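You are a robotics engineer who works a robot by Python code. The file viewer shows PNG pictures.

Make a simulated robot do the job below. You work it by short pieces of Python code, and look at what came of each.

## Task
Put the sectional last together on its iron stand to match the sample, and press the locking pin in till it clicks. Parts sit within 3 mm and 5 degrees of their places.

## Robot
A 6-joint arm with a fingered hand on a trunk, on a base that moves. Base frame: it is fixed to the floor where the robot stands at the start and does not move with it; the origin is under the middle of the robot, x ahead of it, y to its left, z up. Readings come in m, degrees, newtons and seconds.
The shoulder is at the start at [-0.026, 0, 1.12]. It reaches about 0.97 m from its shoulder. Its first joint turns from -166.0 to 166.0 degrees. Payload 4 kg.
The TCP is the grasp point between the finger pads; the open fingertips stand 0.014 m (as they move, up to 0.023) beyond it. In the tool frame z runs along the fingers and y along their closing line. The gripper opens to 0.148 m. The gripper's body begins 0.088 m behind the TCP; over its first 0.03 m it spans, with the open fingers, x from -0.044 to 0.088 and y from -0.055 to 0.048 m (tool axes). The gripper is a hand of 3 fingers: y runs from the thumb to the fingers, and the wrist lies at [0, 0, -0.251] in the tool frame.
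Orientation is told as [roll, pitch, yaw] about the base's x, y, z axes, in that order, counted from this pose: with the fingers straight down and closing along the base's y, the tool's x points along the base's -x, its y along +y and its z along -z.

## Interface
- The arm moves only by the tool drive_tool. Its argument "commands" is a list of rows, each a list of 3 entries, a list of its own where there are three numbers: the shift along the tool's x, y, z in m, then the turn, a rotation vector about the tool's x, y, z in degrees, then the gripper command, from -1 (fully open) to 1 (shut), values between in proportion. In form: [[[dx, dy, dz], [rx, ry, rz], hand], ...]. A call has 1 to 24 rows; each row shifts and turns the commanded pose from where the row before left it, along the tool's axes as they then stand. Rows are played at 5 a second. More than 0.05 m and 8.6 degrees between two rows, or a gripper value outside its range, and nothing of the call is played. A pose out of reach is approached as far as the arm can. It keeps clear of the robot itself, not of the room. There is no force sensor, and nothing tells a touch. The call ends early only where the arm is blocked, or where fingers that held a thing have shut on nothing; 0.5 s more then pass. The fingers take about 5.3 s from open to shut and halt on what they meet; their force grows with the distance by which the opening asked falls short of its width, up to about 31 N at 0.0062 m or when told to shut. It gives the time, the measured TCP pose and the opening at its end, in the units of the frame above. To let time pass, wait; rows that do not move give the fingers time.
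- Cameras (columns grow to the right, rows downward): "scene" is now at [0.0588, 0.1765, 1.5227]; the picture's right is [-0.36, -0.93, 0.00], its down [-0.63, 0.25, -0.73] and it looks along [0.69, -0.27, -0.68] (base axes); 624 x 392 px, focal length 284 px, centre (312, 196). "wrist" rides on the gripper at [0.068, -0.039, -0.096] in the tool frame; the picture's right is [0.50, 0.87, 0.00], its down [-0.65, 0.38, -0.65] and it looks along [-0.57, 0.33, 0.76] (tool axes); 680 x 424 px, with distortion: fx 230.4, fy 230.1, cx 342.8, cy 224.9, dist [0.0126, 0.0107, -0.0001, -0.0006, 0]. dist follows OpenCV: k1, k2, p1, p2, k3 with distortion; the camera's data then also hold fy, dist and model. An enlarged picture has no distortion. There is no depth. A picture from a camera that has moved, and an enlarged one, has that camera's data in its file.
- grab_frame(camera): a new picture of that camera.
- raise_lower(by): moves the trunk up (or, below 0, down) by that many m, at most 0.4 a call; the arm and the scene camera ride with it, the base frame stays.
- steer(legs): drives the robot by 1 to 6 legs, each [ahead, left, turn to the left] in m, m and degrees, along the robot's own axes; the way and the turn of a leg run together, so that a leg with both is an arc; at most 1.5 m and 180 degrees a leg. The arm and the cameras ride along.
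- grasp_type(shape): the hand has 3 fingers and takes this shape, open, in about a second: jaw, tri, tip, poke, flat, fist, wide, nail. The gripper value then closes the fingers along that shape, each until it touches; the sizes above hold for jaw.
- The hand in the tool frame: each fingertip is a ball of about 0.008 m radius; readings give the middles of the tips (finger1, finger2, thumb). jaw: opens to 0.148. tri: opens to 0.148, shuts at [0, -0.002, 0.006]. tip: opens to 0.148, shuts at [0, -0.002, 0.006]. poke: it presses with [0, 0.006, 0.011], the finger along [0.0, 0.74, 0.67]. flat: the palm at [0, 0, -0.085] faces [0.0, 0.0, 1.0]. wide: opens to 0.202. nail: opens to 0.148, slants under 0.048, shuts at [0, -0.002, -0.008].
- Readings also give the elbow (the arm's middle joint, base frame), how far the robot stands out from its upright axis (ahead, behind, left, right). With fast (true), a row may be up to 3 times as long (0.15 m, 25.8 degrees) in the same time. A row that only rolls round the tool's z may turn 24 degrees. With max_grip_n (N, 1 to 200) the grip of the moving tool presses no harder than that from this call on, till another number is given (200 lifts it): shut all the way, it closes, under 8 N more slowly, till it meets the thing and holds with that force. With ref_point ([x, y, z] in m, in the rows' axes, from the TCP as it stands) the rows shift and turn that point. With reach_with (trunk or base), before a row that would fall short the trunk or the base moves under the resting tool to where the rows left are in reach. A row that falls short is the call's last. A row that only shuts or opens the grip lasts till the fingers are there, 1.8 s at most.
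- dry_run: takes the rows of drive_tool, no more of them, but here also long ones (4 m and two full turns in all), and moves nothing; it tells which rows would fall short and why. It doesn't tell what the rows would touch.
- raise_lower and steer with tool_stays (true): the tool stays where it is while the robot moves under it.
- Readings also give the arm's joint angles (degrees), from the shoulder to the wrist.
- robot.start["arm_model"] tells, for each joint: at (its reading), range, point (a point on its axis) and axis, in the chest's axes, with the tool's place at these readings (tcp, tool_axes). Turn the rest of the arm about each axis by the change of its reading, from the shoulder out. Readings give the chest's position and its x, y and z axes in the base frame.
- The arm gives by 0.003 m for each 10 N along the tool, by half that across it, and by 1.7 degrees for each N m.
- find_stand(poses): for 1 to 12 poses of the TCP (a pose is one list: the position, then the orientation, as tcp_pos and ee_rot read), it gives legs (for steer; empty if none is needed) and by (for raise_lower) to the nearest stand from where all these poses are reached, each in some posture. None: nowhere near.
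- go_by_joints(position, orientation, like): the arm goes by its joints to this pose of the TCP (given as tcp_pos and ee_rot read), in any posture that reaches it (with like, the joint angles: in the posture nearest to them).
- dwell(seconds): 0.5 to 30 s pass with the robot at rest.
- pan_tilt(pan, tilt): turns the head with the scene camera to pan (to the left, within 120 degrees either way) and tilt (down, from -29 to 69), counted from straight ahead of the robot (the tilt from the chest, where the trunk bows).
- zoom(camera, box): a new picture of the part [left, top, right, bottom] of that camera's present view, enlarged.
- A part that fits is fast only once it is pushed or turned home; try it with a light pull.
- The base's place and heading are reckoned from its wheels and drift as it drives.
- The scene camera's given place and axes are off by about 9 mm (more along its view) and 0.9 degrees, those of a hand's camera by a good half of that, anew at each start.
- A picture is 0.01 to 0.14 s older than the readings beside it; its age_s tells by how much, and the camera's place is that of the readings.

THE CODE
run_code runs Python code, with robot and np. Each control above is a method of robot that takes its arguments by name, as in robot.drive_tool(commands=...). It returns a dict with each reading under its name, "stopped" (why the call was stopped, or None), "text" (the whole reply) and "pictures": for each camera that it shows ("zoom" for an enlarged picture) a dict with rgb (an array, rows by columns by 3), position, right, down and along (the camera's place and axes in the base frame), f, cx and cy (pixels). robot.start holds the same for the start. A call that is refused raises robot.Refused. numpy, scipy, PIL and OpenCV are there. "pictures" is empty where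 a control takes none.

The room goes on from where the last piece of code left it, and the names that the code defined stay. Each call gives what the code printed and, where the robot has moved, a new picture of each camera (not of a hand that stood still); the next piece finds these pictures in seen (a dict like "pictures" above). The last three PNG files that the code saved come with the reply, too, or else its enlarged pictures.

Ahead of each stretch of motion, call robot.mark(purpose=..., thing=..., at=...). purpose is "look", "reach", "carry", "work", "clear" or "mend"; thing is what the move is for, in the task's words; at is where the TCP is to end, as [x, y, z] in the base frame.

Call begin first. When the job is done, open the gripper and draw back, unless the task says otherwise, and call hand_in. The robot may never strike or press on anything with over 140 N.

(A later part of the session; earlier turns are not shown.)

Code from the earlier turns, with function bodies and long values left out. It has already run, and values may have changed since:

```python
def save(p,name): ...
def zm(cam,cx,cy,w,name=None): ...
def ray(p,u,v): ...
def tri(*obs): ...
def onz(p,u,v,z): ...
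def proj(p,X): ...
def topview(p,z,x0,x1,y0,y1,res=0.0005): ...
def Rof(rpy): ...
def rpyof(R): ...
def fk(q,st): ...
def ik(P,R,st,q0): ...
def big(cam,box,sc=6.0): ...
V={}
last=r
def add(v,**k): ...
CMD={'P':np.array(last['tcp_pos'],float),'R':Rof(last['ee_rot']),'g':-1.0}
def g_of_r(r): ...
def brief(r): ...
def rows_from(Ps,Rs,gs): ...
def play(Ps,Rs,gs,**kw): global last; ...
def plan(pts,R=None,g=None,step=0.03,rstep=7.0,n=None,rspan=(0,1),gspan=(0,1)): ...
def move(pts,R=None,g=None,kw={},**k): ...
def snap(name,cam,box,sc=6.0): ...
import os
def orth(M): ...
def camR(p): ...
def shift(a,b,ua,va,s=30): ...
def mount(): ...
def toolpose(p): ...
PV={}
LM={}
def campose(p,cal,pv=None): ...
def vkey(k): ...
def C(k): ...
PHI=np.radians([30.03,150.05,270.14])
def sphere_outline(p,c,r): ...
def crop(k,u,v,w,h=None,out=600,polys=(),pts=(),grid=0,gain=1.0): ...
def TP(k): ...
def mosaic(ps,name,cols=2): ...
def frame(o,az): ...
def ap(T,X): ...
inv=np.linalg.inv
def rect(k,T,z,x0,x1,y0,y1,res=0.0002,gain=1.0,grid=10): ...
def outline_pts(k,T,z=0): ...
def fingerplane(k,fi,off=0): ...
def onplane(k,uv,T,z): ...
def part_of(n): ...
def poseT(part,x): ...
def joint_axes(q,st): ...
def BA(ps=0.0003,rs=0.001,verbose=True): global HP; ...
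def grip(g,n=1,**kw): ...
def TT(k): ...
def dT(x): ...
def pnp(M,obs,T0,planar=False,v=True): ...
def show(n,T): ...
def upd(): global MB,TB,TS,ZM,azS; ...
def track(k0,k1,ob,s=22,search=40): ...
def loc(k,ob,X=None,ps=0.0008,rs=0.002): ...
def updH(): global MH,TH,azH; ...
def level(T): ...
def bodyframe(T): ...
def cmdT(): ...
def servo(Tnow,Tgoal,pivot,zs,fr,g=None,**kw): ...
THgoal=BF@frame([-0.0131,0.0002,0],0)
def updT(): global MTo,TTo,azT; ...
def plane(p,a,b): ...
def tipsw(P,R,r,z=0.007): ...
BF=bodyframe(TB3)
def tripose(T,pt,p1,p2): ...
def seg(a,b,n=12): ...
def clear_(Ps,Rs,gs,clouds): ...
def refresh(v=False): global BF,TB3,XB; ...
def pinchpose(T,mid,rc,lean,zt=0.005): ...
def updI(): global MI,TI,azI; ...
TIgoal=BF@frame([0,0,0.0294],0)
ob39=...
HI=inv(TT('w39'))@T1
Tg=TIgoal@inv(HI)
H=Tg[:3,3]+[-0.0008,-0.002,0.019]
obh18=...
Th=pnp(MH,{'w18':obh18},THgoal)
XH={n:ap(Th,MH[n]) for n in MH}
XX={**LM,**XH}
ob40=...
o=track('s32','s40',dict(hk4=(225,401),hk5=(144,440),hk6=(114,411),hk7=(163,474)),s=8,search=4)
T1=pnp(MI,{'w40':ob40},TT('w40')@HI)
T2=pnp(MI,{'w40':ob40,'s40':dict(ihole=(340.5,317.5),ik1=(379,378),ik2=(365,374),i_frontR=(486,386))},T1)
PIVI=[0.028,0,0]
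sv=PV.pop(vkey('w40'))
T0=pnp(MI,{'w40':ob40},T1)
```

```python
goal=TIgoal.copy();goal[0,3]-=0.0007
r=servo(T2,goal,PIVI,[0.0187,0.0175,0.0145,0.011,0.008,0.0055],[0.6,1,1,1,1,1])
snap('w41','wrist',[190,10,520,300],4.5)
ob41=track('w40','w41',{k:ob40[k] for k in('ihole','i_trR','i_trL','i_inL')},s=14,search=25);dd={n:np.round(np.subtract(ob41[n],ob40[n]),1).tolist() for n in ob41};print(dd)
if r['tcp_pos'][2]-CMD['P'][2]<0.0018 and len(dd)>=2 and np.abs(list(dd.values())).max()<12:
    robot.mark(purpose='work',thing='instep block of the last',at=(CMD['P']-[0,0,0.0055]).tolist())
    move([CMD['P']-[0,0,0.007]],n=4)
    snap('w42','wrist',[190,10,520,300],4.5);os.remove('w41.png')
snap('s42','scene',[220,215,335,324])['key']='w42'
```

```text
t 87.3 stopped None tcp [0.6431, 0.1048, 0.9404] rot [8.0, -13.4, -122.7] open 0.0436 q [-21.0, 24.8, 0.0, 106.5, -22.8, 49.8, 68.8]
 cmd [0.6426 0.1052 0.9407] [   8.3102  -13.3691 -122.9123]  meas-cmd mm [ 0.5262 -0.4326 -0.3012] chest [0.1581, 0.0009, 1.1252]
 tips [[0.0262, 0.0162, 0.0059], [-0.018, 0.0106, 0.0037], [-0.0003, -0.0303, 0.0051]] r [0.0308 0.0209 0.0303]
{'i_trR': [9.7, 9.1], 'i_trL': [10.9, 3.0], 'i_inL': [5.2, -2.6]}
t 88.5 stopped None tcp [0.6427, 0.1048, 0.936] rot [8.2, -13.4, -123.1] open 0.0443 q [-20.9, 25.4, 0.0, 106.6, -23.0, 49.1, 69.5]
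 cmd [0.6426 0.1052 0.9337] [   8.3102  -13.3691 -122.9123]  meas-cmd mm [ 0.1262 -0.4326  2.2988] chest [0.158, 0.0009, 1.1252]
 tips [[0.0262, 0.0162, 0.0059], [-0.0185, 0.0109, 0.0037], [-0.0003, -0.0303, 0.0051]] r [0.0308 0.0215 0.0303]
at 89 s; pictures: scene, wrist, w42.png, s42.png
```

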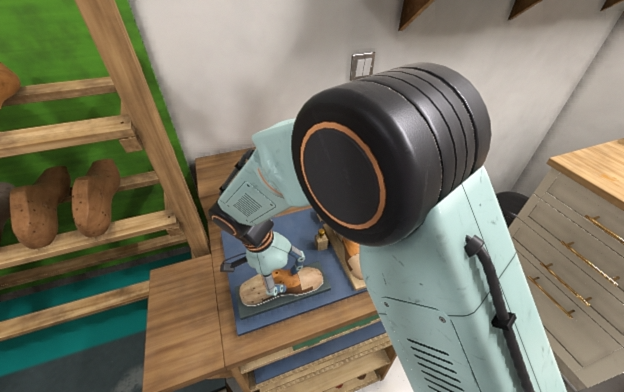

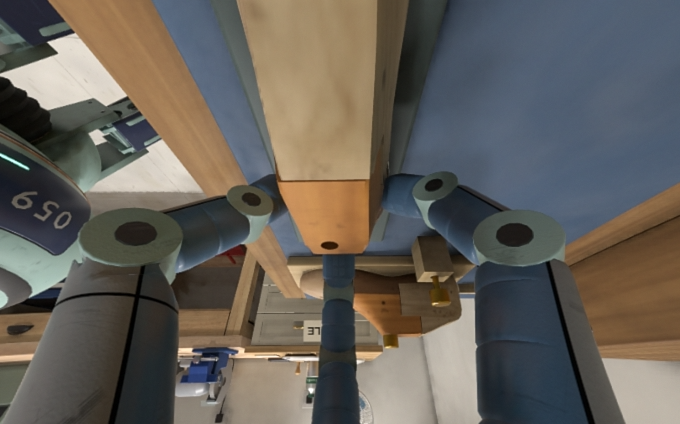

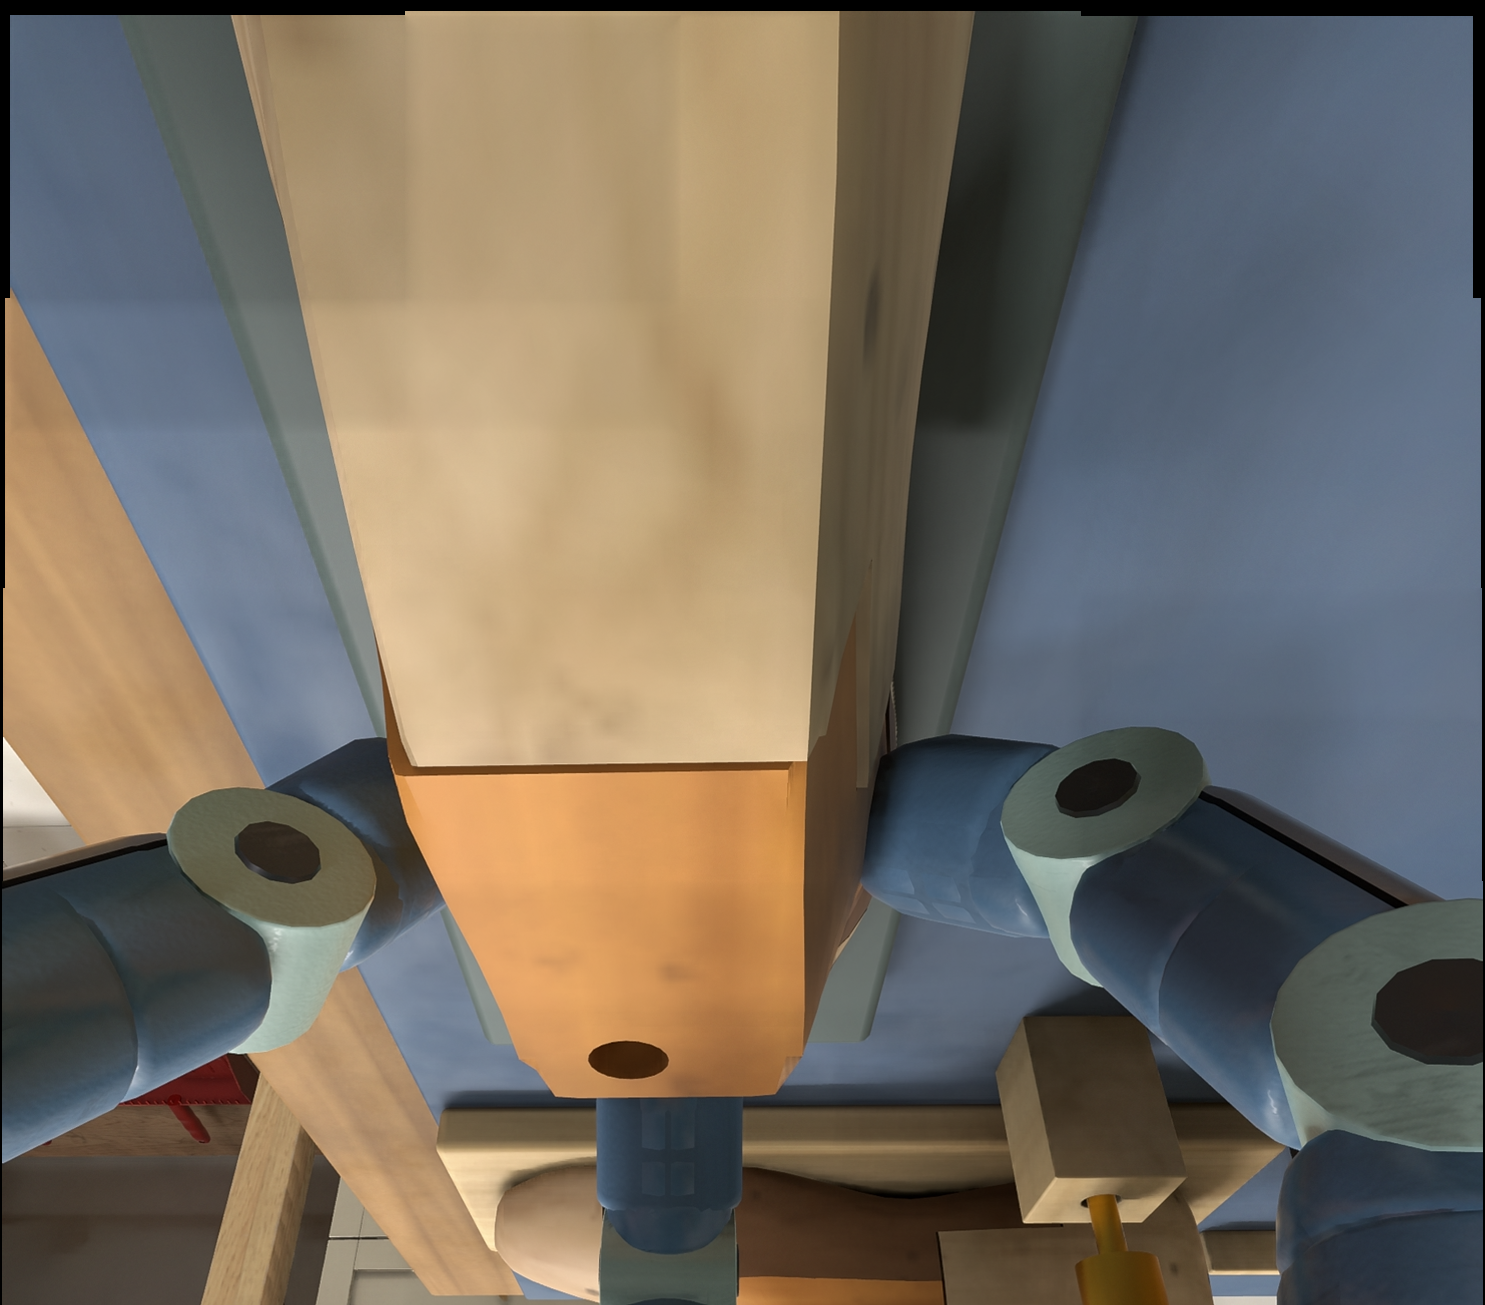

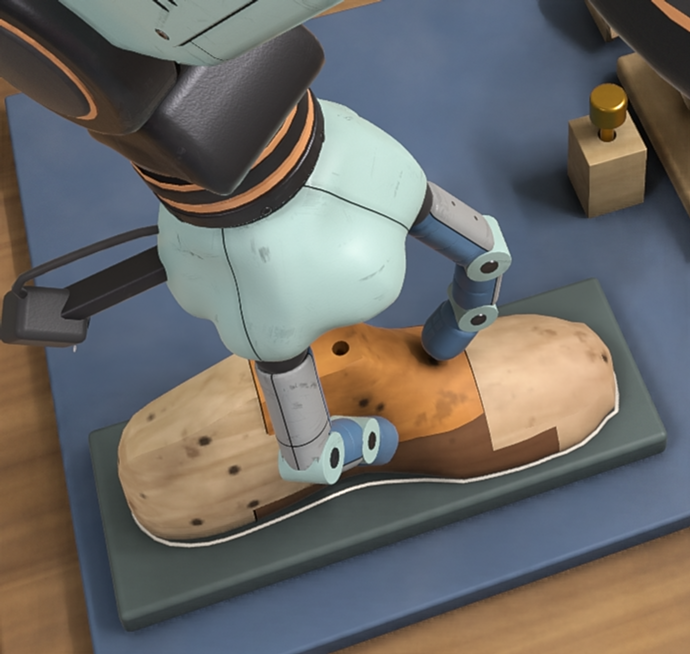

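```python
import inspect
print(PHI)
print(list(V.keys()))
save(V['w42'],'a.png');save(V['w40'],'b.png');save(V['s42'],'c.png')
```

```text
[0.5241 2.6189 4.7148]
['s1', 'w1', 'w1f', 's1h', 'w2', 's2', 'w3', 's3', 'w3b', 'w4', 's4', 'w4f', 's4e', 'w5', 's5', 'w6', 'w7', 's7', 'w8', 'w9', 'w10', 'w11', 's11', 'w12', 'w13', 'w14', 's14', 'w15', 'w16', 'w17', 'zp', 's17r', 'w17r', 'w18', 'w19', 's19', 'w19i', 'w20', 'w20i', 'w21', 's21', 'w22', 'w22b', 's22', 'w23', 's23', 'w23i', 'w24', 's24', 'w25', 's25', 'w26', 's26', 'w27', 's27', 'w28', 's28', 'w29', 's29', 'w30', 's30', 'w31', 'w32', 's32', 'w33', 'w34', 'w35', 's35', 'w36', 's36', 'w37', 'w38', 's38', 'w39', 'w40', 's40', 'w41', 'w42', 's42']
at 89 s; pictures: a.png, b.png, c.png
```

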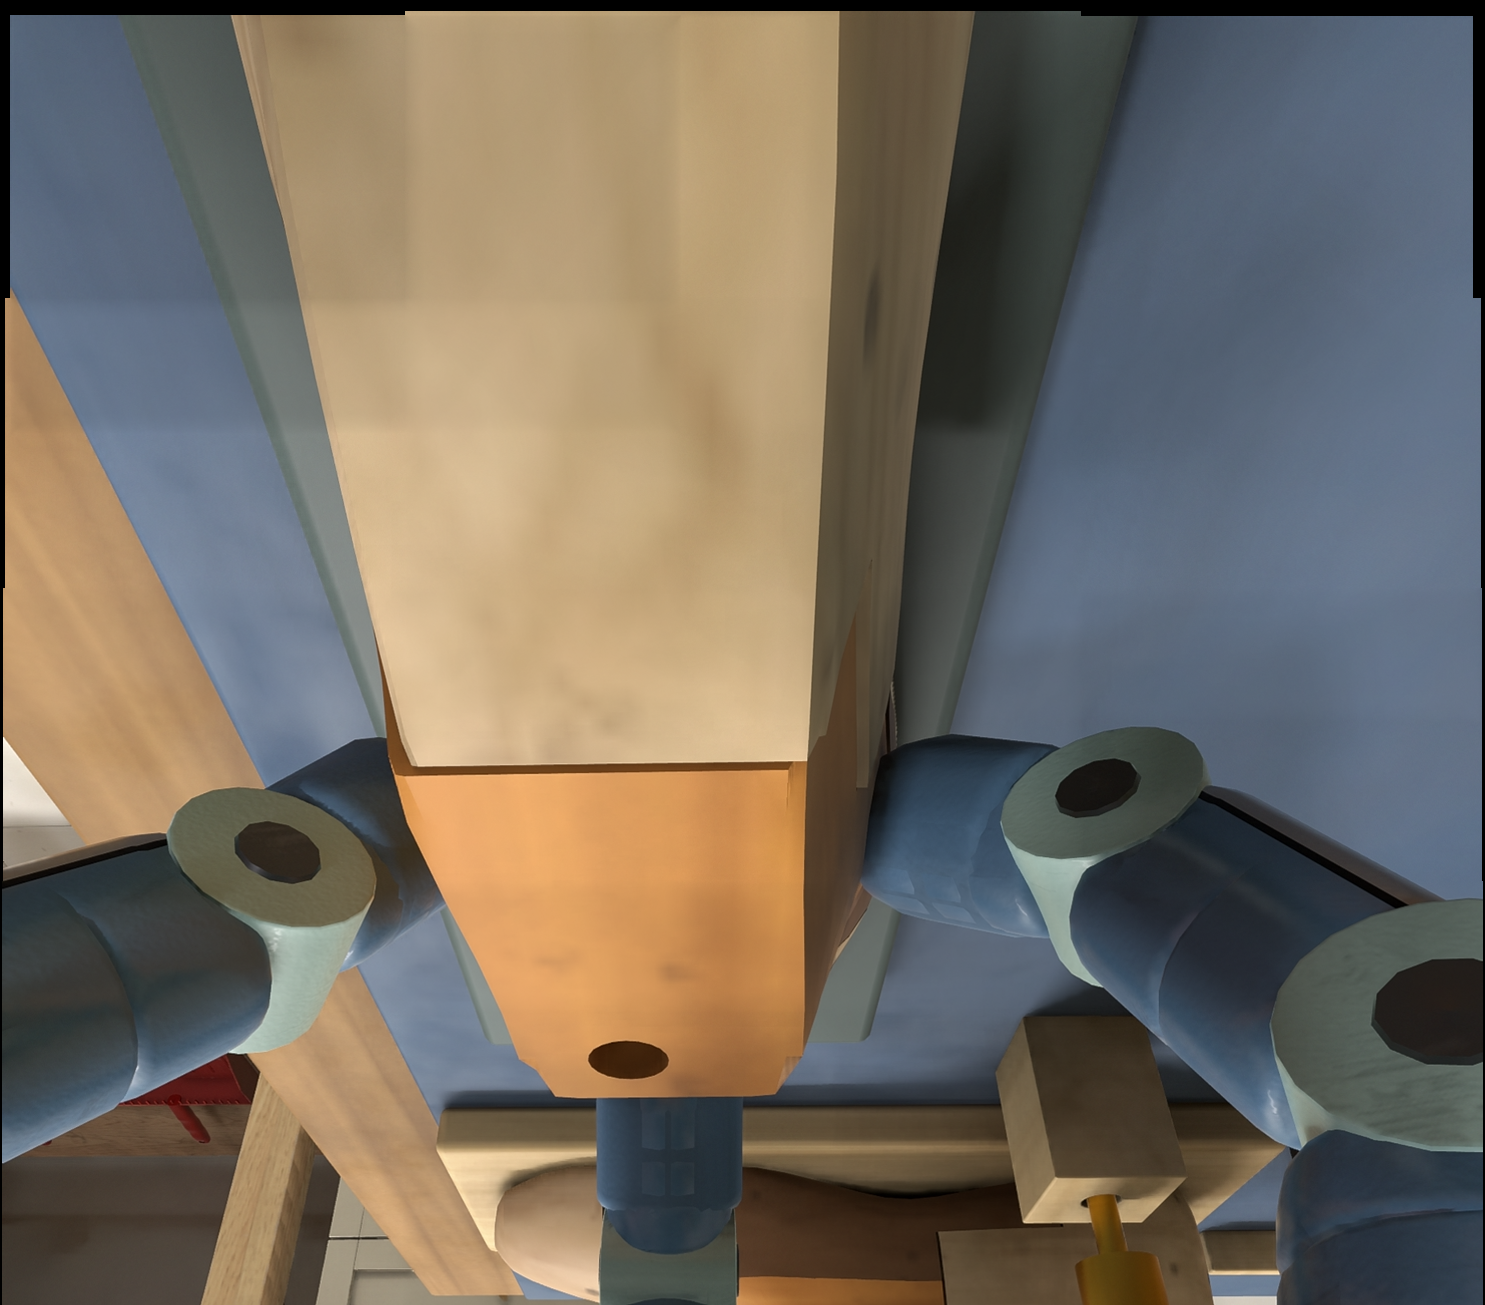

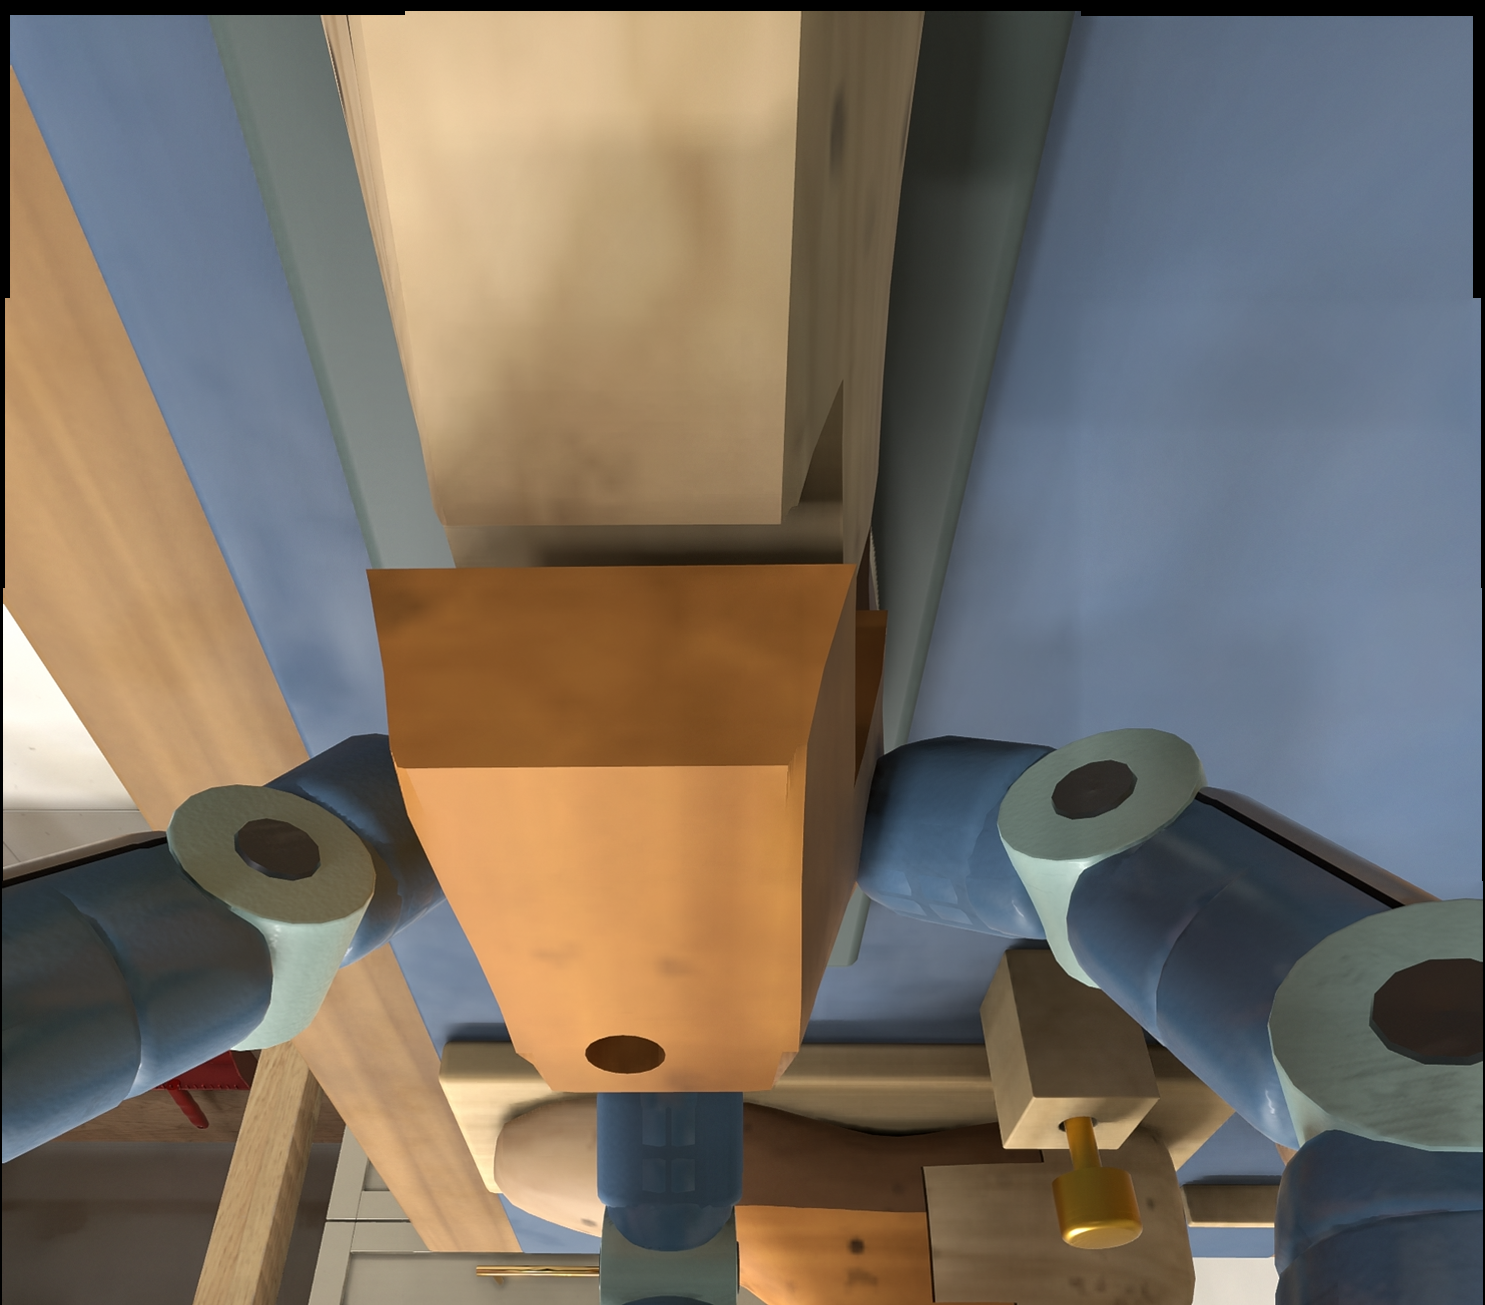

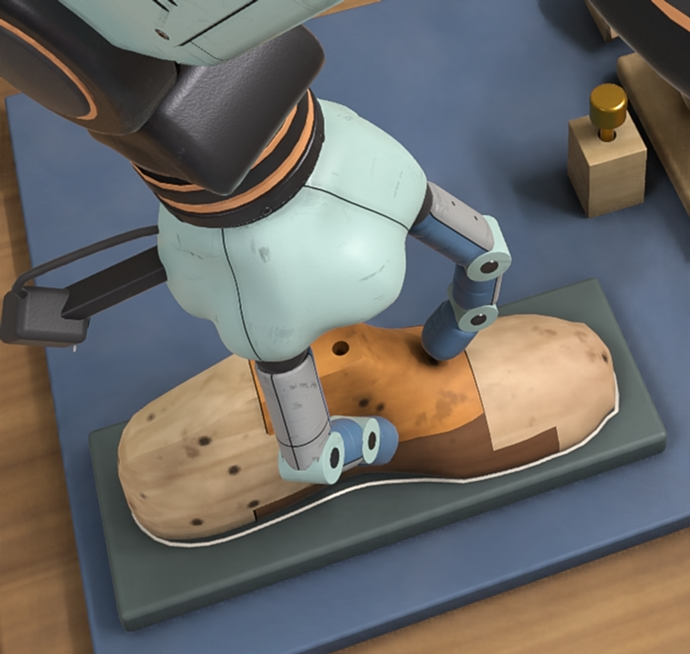

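```python
P0=CMD['P'].copy()
Pend=P0+[0,0.002,0.045]
robot.mark(purpose='clear',thing='instep section',at=Pend.tolist())
g1=g_of_r(0.040)
Ps=[P0+[0,0,0.0012],P0+[0,0,0.0012],P0+[0,0,0.0016],P0+[0,0,0.004],P0+[0,0,0.012],P0+[0,0.0005,0.024],P0+[0,0.0015,0.037],Pend]
gs=[CMD['g']]+[g1]*7
play(Ps,[CMD['R']]*8,gs)
snap('w43','wrist',[190,10,520,300],4.5)
snap('s43','scene',[220,215,335,324])['key']='w43'
```

```text
t 91.3 stopped None tcp [0.6436, 0.1079, 0.9801] rot [8.2, -13.4, -123.1] open 0.0648 q [-21.5, 21.2, 0.0, 104.9, -21.2, 54.8, 67.2]
 cmd [0.6426 0.1072 0.9787] [   8.3102  -13.3691 -122.9123]  meas-cmd mm [1.0262 0.6674 1.3988] chest [0.158, 0.0009, 1.1252]
 tips [[0.0351, 0.0199, 0.0058], [-0.0341, 0.0209, 0.0056], [-0.0001, -0.04, 0.0062]] r [0.0403 0.04   0.04  ]
at 91 s; pictures: scene, wrist, w43.png, s43.png
```

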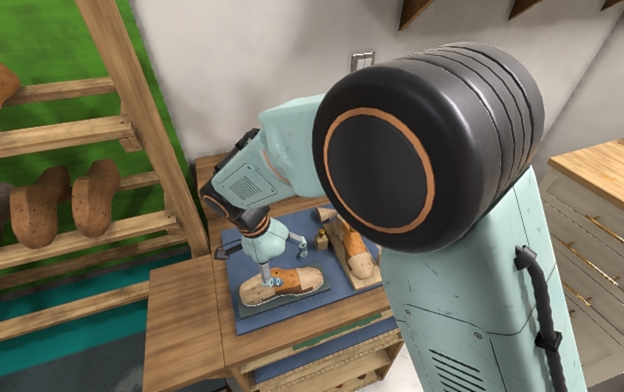

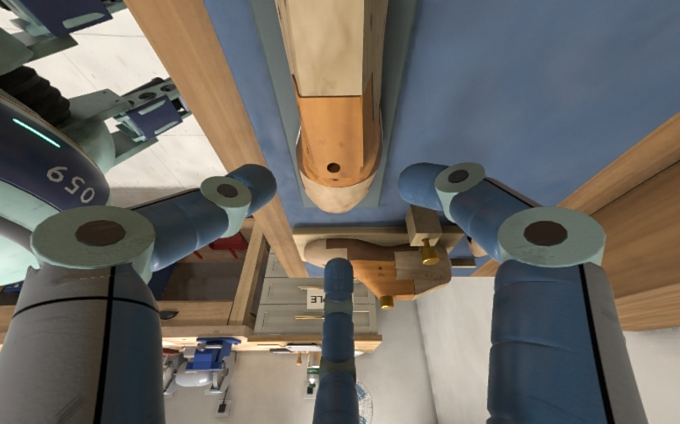

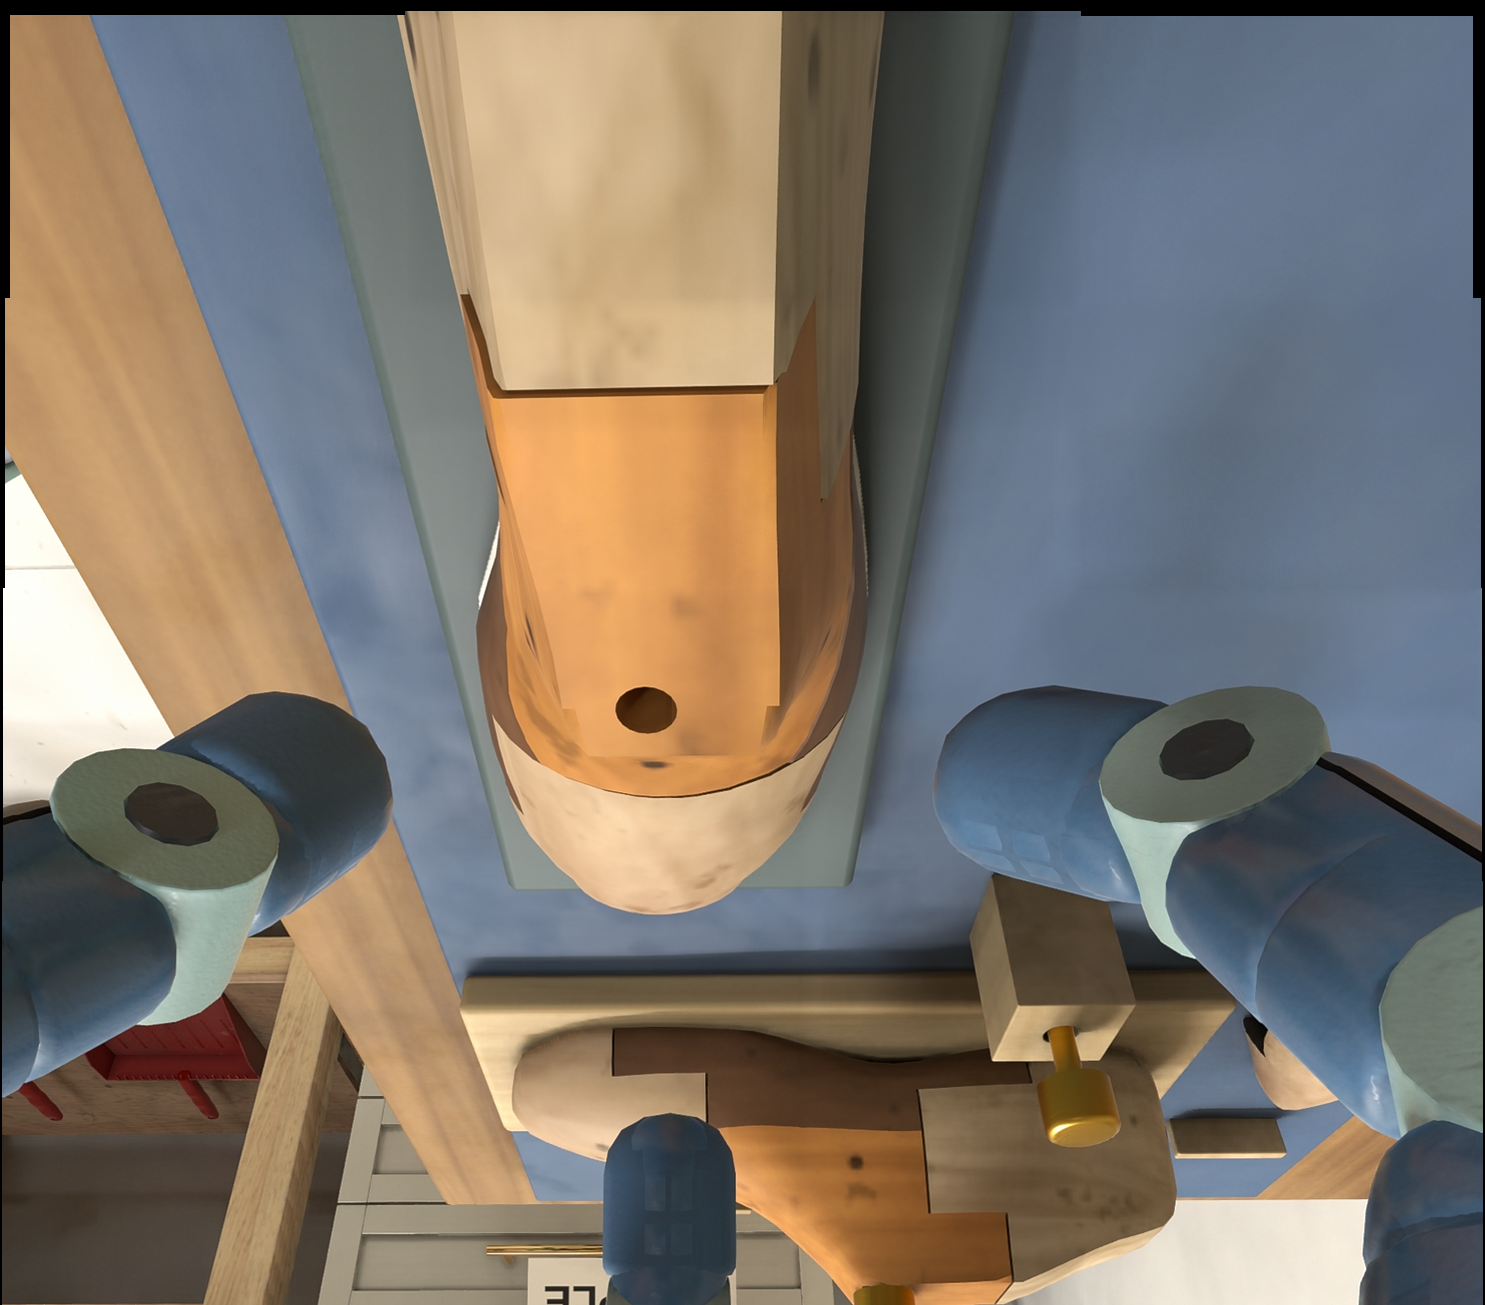

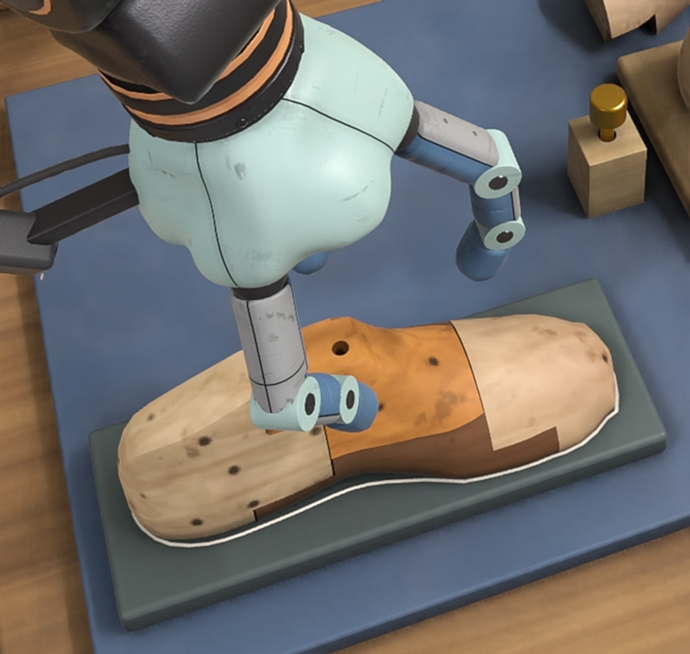

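```python
from PIL import Image
ims=[crop('w43',1055,1040,240,out=600,grid=20),crop('w43',650,710,160,out=600,grid=20,gain=1.6),crop('w40',1075,1150,240,out=600,grid=20),crop('s43',608,140,160,out=600,grid=10),crop('s43',340,348,60,out=600,grid=10,gain=1.4),crop('w42',1095,1200,240,out=600,grid=20)]
Image.fromarray(np.vstack([np.hstack(ims[:3]),np.hstack(ims[3:])])).save('m.png')
print({k:np.round(v,4) for k,v in XH.items()})
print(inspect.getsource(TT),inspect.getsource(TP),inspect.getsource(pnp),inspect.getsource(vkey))
T=TT('w43')
for nm,a,b in [('thumb dist',(171,813),(350,399))]:
    X,e=tri((C('w43'),*a),(C('s43'),*b));print(nm,ap(inv(T),X),e)
```

```text
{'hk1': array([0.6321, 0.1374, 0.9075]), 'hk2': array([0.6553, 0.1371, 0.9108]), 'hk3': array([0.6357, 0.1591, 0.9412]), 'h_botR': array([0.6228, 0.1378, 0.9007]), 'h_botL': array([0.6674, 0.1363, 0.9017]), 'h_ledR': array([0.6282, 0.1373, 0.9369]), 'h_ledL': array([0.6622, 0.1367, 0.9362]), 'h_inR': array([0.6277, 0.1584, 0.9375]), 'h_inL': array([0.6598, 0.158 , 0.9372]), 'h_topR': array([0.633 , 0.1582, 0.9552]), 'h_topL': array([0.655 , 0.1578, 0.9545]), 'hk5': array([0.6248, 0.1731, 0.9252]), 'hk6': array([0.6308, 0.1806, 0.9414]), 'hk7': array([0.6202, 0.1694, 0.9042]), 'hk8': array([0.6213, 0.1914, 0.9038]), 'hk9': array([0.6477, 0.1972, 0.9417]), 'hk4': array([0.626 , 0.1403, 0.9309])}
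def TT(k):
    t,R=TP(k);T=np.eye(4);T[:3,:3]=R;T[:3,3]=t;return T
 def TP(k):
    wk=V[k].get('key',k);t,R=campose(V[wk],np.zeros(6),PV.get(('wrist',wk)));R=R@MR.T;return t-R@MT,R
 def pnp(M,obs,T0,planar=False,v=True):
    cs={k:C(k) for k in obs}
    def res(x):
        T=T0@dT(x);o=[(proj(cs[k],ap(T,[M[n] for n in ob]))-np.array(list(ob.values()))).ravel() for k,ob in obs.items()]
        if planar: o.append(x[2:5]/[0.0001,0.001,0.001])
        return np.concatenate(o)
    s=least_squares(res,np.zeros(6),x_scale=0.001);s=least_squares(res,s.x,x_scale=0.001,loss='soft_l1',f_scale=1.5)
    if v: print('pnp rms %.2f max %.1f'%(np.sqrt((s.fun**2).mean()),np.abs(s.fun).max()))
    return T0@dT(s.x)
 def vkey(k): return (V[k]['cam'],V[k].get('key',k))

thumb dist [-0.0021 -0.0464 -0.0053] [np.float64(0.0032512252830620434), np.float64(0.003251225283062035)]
at 91 s; pictures: m.png
```

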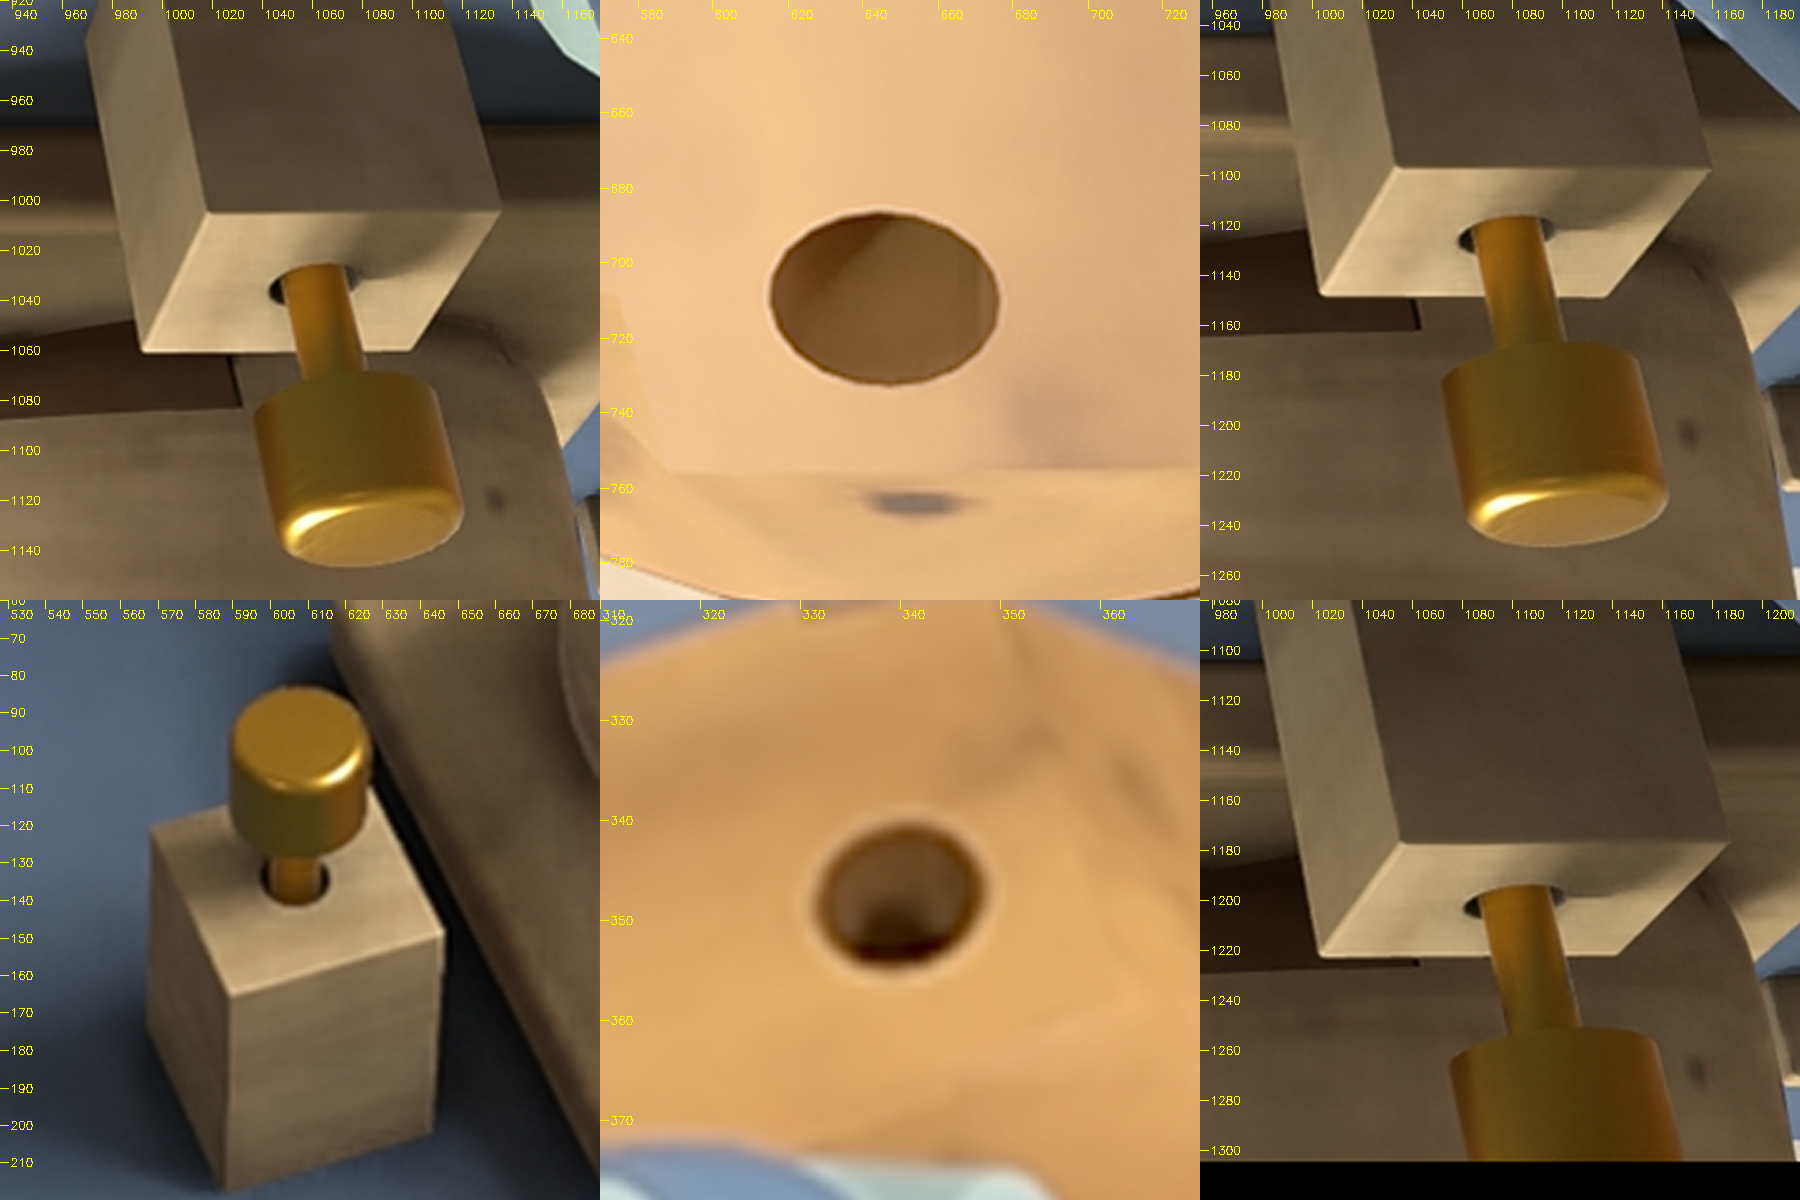

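```python
loc('w43',{'pb1':(1018,1005),'pb2':(992,1060),'pb3':(1099,1060),'h_topR':(505,389),'h_topL':(774,384)},XX)
print(proj(C('s43'),np.array([LM[n] for n in('pb1','pb2','pb3','pintop')])))
loc('s43',{'pb1':(589,165.5),'pb2':(646,148),'pintop':(608,96.5)},XX)
w,s=C('w43'),C('s43')
for nm,a,b in [('pintop',(1083,1133),(608,96.3)),('blockhole',(1060.5,1034),(606.7,134.3)),('ihole',(646,709.6),(339.9,347.6))]:
    X,e=tri((w,*a),(s,*b));print(nm,X,e)
    if nm=='ihole': HOLE=X
print('hole dia',np.linalg.norm(onz(w,615,709.6,HOLE[2])-onz(w,676.5,709.6,HOLE[2])))
def wid(c,a,b,X):
    o,d1=ray(c,*a);o,d2=ray(c,*b);
    # horizontal width of a vertical cylinder
    a1=np.arctan2(d1[1],d1[0]);a2=np.arctan2(d2[1],d2[0]);return 2*np.linalg.norm((X-o)[:2])*np.sin(abs(a1-a2)/2)
print('shaft',wid(w,(1051,1050),(1078,1050),LM['pintop']),'head',wid(w,(1040,1100),(1114.5,1100),LM['pintop']))
T=TT('w43');Ti=inv(T)
# finger joints: plane x=+0.008 for the thumb
def on_tool_x(c,uv,x):
    o,d=ray(c,*uv);o=ap(Ti,o);d=Ti[:3,:3]@d;return o+d*(x-o[0])/d[0]
print(on_tool_x(w,(171,813),0.009))
print(on_tool_x(s,(350,399),-0.009),on_tool_x(s,(309,403),-0.01))
p=seen['wrist'];print(on_tool_x(p,(100,232),0.01))
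# sample's heel
for uv in [(1013,1283),(1008,1213),(930,1212),(920,1089),(1172,1215)]:
    o,d=ray(w,*uv)
    print(uv,[np.round(o+d*(y-o[1])/d[1],3) for y in(-0.075,-0.085,-0.09)])
```

```text
loc w43 [0.11 0.04 0.42 3.5  4.11 1.31] max res 2.8
[[589.889  166.5488]
 [646.2845 149.4349]
 [623.7064 106.5865]
 [608.299   98.3833]]
loc s43 [-0.1  -0.01 -0.11  0.07  0.66 -0.13] max res 0.5
pintop [ 0.7328 -0.025   0.938 ] [np.float64(8.026519049738939e-05), np.float64(8.026519049720746e-05)]
blockhole [ 0.7328 -0.025   0.9114] [np.float64(8.663100114811131e-05), np.float64(8.663100114793897e-05)]
ihole [0.6417 0.124  0.9547] [np.float64(0.0003557372927524019), np.float64(0.00035573729275253067)]
hole dia 0.00667165293110289
shaft 0.0061271389823484255 head 0.016383070023994688
[ 0.009  -0.047  -0.0163]
[-0.009  -0.0485 -0.0161] [-0.01   -0.0643 -0.0474]
[ 0.01   -0.0676 -0.0577]
(1013, 1283) [array([ 0.724, -0.075,  0.958]), array([ 0.727, -0.085,  0.955]), array([ 0.728, -0.09 ,  0.953])]
(1008, 1213) [array([ 0.726, -0.075,  0.939]), array([ 0.729, -0.085,  0.935]), array([ 0.73 , -0.09 ,  0.933])]
(930, 1212) [array([ 0.705, -0.075,  0.938]), array([ 0.707, -0.085,  0.935]), array([ 0.708, -0.09 ,  0.933])]
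(920, 1089) [array([ 0.707, -0.075,  0.901]), array([ 0.709, -0.085,  0.896]), array([ 0.71 , -0.09 ,  0.893])]
(1172, 1215) [array([ 0.77 , -0.075,  0.94 ]), array([ 0.774, -0.085,  0.936]), array([ 0.777, -0.09 ,  0.934])]
at 91 s; pictures: none, as the robot has not moved
```

```python
Rp=Rof([0,0,-120])
PG=np.array([0.7325,-0.0248,0.9405])
robot.mark(purpose='reach',thing='locking pin',at=PG.tolist())
pl=plan([[0.665,0.072,0.992],[0.712,0.003,0.991],[0.7305,-0.022,0.975],PG+[0,0,0.018],PG],R=Rp,g=g_of_r(0.023),n=14,rspan=(0,0.7),gspan=(0.15,0.7))
for P,R,g in zip(*pl):
    r=((1-g)/2*0.148+0.016)/2
    print(np.round(P,3),np.round(tipsw(P,R,r,0.006)[:,2]-0.008,3))
print(robot.dry_run(commands=rows_from(*pl))['text'])
play(*pl)
snap('w44','wrist',[190,10,520,300],4.5)
snap('s44','scene',[262,185,372,290])['key']='w44'
```

```text
[0.644 0.105 0.98 ] [0.961 0.977 0.961]
[0.648 0.098 0.984] [0.965 0.98  0.965]
[0.656 0.086 0.989] [0.971 0.984 0.971]
[0.665 0.072 0.992] [0.975 0.985 0.975]
[0.675 0.057 0.992] [0.975 0.983 0.975]
[0.685 0.041 0.992] [0.976 0.982 0.976]
[0.696 0.026 0.992] [0.977 0.98  0.976]
[0.706 0.011 0.991] [0.977 0.978 0.977]
[ 0.716 -0.003  0.99 ] [0.976 0.976 0.976]
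[ 0.727 -0.018  0.981] [0.967 0.967 0.967]
[ 0.732 -0.024  0.967] [0.953 0.953 0.953]
[ 0.732 -0.025  0.952] [0.938 0.938 0.938]
[ 0.732 -0.025  0.943] [0.929 0.929 0.929]
[ 0.732 -0.025  0.94 ] [0.926 0.926 0.926]
every row is in reach
fingertips at the last pose, as now bent (base frame): [[0.768, -0.004, 0.935], [0.733, -0.064, 0.935], [0.699, -0.005, 0.935]]
t 94.3 stopped None tcp [0.7333, -0.0246, 0.9398] rot [-0.4, -0.3, -120.2] open 0.0295 q [2.9, 30.5, 0.0, 92.8, 0.4, 49.2, 27.2]
 cmd [ 0.7325 -0.0248  0.9405] [   0.    0. -120.]  meas-cmd mm [ 0.8  0.2 -0.7] chest [0.1581, 0.0009, 1.1252]
 tips [[0.0201, 0.0118, 0.0063], [-0.0202, 0.0118, 0.0056], [-0.0003, -0.0232, 0.0063]] r [0.0233 0.0234 0.0232]
at 94 s; pictures: scene, wrist, w44.png, s44.png
```

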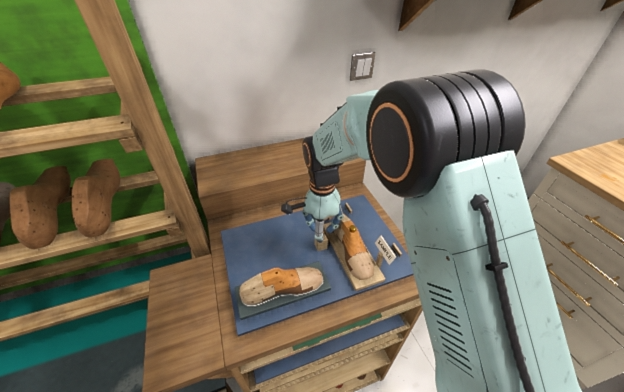

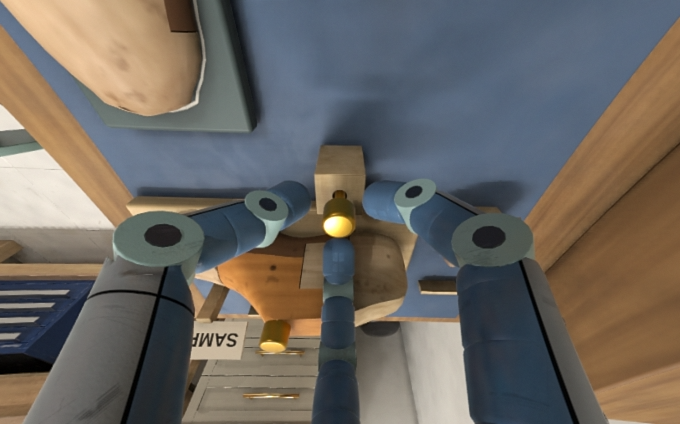

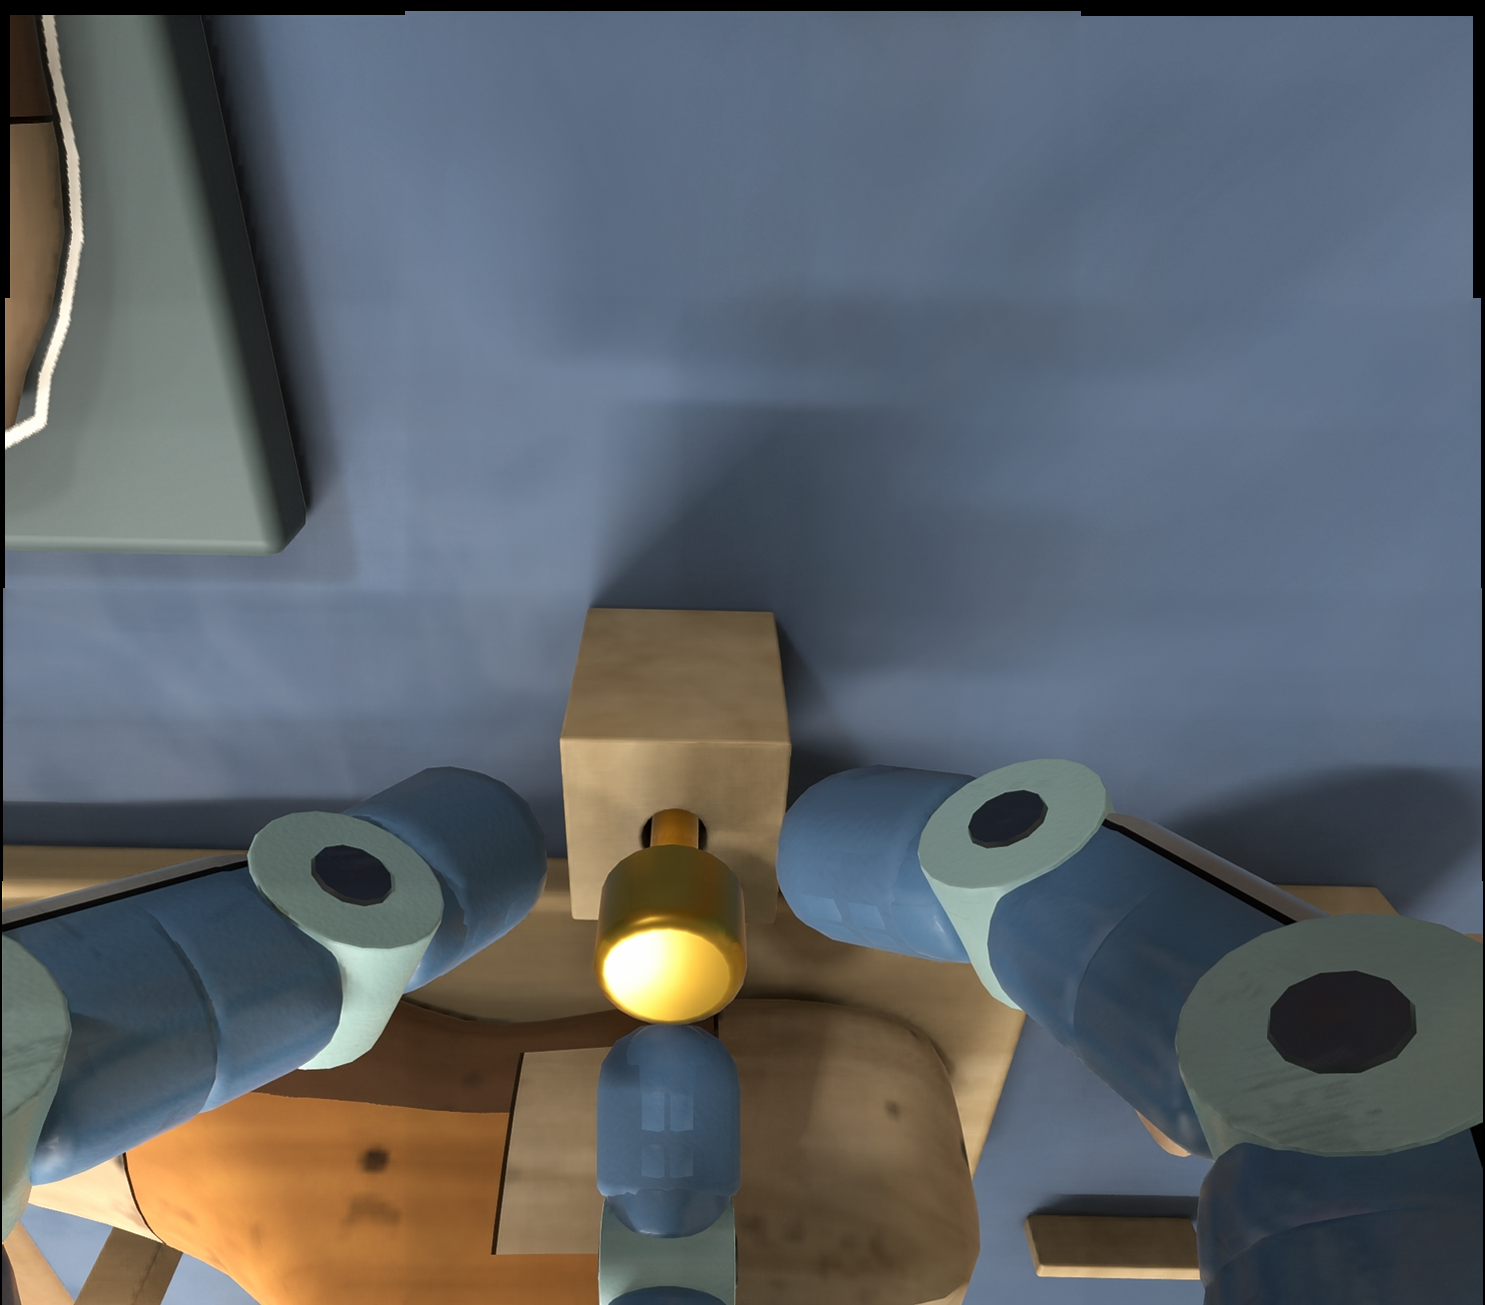

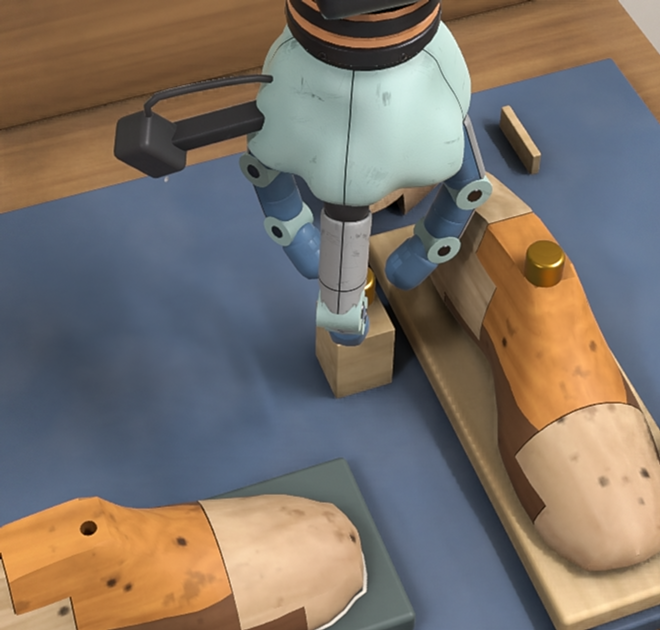

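```python
loc('w44',{'pb1':(560,739),'pb2':(572,918),'pb3':(775,921),'pintop':(671.5,975)},{**XX,'pintop':np.array([0.7328,-0.025,0.938])})
w=C('w44');T=TT('w44');show('tool',T)
X,e=tri((w,671.5,975),(C('w43'),1083,1133),(C('s43'),608,96.3));print(X,e,ap(inv(T),X))
X2,e=tri((w,674,835),(C('w43'),1060.5,1034),(C('s43'),606.7,134.3));print(X2,e,ap(inv(T),X2))
ft=np.array(last['fingertips']);fw=ap(T,ft);print(fw,fw.mean(0))
th=np.linspace(0,2*np.pi,61)
def circ(c,Xc,r,R=np.eye(3)): return proj(c,Xc+(R@np.c_[r*np.cos(th),r*np.sin(th),0*th].T).T)
polys=[circ(w,X,0.0065),circ(w,X-[0,0,0.0015],0.008),circ(w,X-[0,0,0.0125],0.008),circ(w,X2,0.004)]+[sphere_outline(w,f,0.008) for f in fw]
Image.fromarray(crop('w44',672,930,600,out=1200,polys=polys,grid=50)).save('m.png')
```

```text
loc w44 [ 0.43  0.22 -0.64 -0.74 -0.73  0.33] max res 3.1
tool [731.9  -23.88 940.18] mm [-179.71    0.28   59.79] deg
[ 0.7329 -0.0251  0.938 ] [np.float64(8.649996771133005e-05), np.float64(5.384813730556478e-05), np.float64(0.000132814240434122)] [-0.0005  0.0015  0.0022]
[ 0.7327 -0.0248  0.9114] [np.float64(0.0001986179451710411), np.float64(0.00014052617429120184), np.float64(0.00014414962345714202)] [-0.0002  0.0013  0.0288]
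[[ 0.7522 -0.0125  0.9337]
 [ 0.7319 -0.0473  0.9346]
 [ 0.7117 -0.0125  0.934 ]] [ 0.7319 -0.0241  0.9341]
at 94 s; pictures: m.png
```

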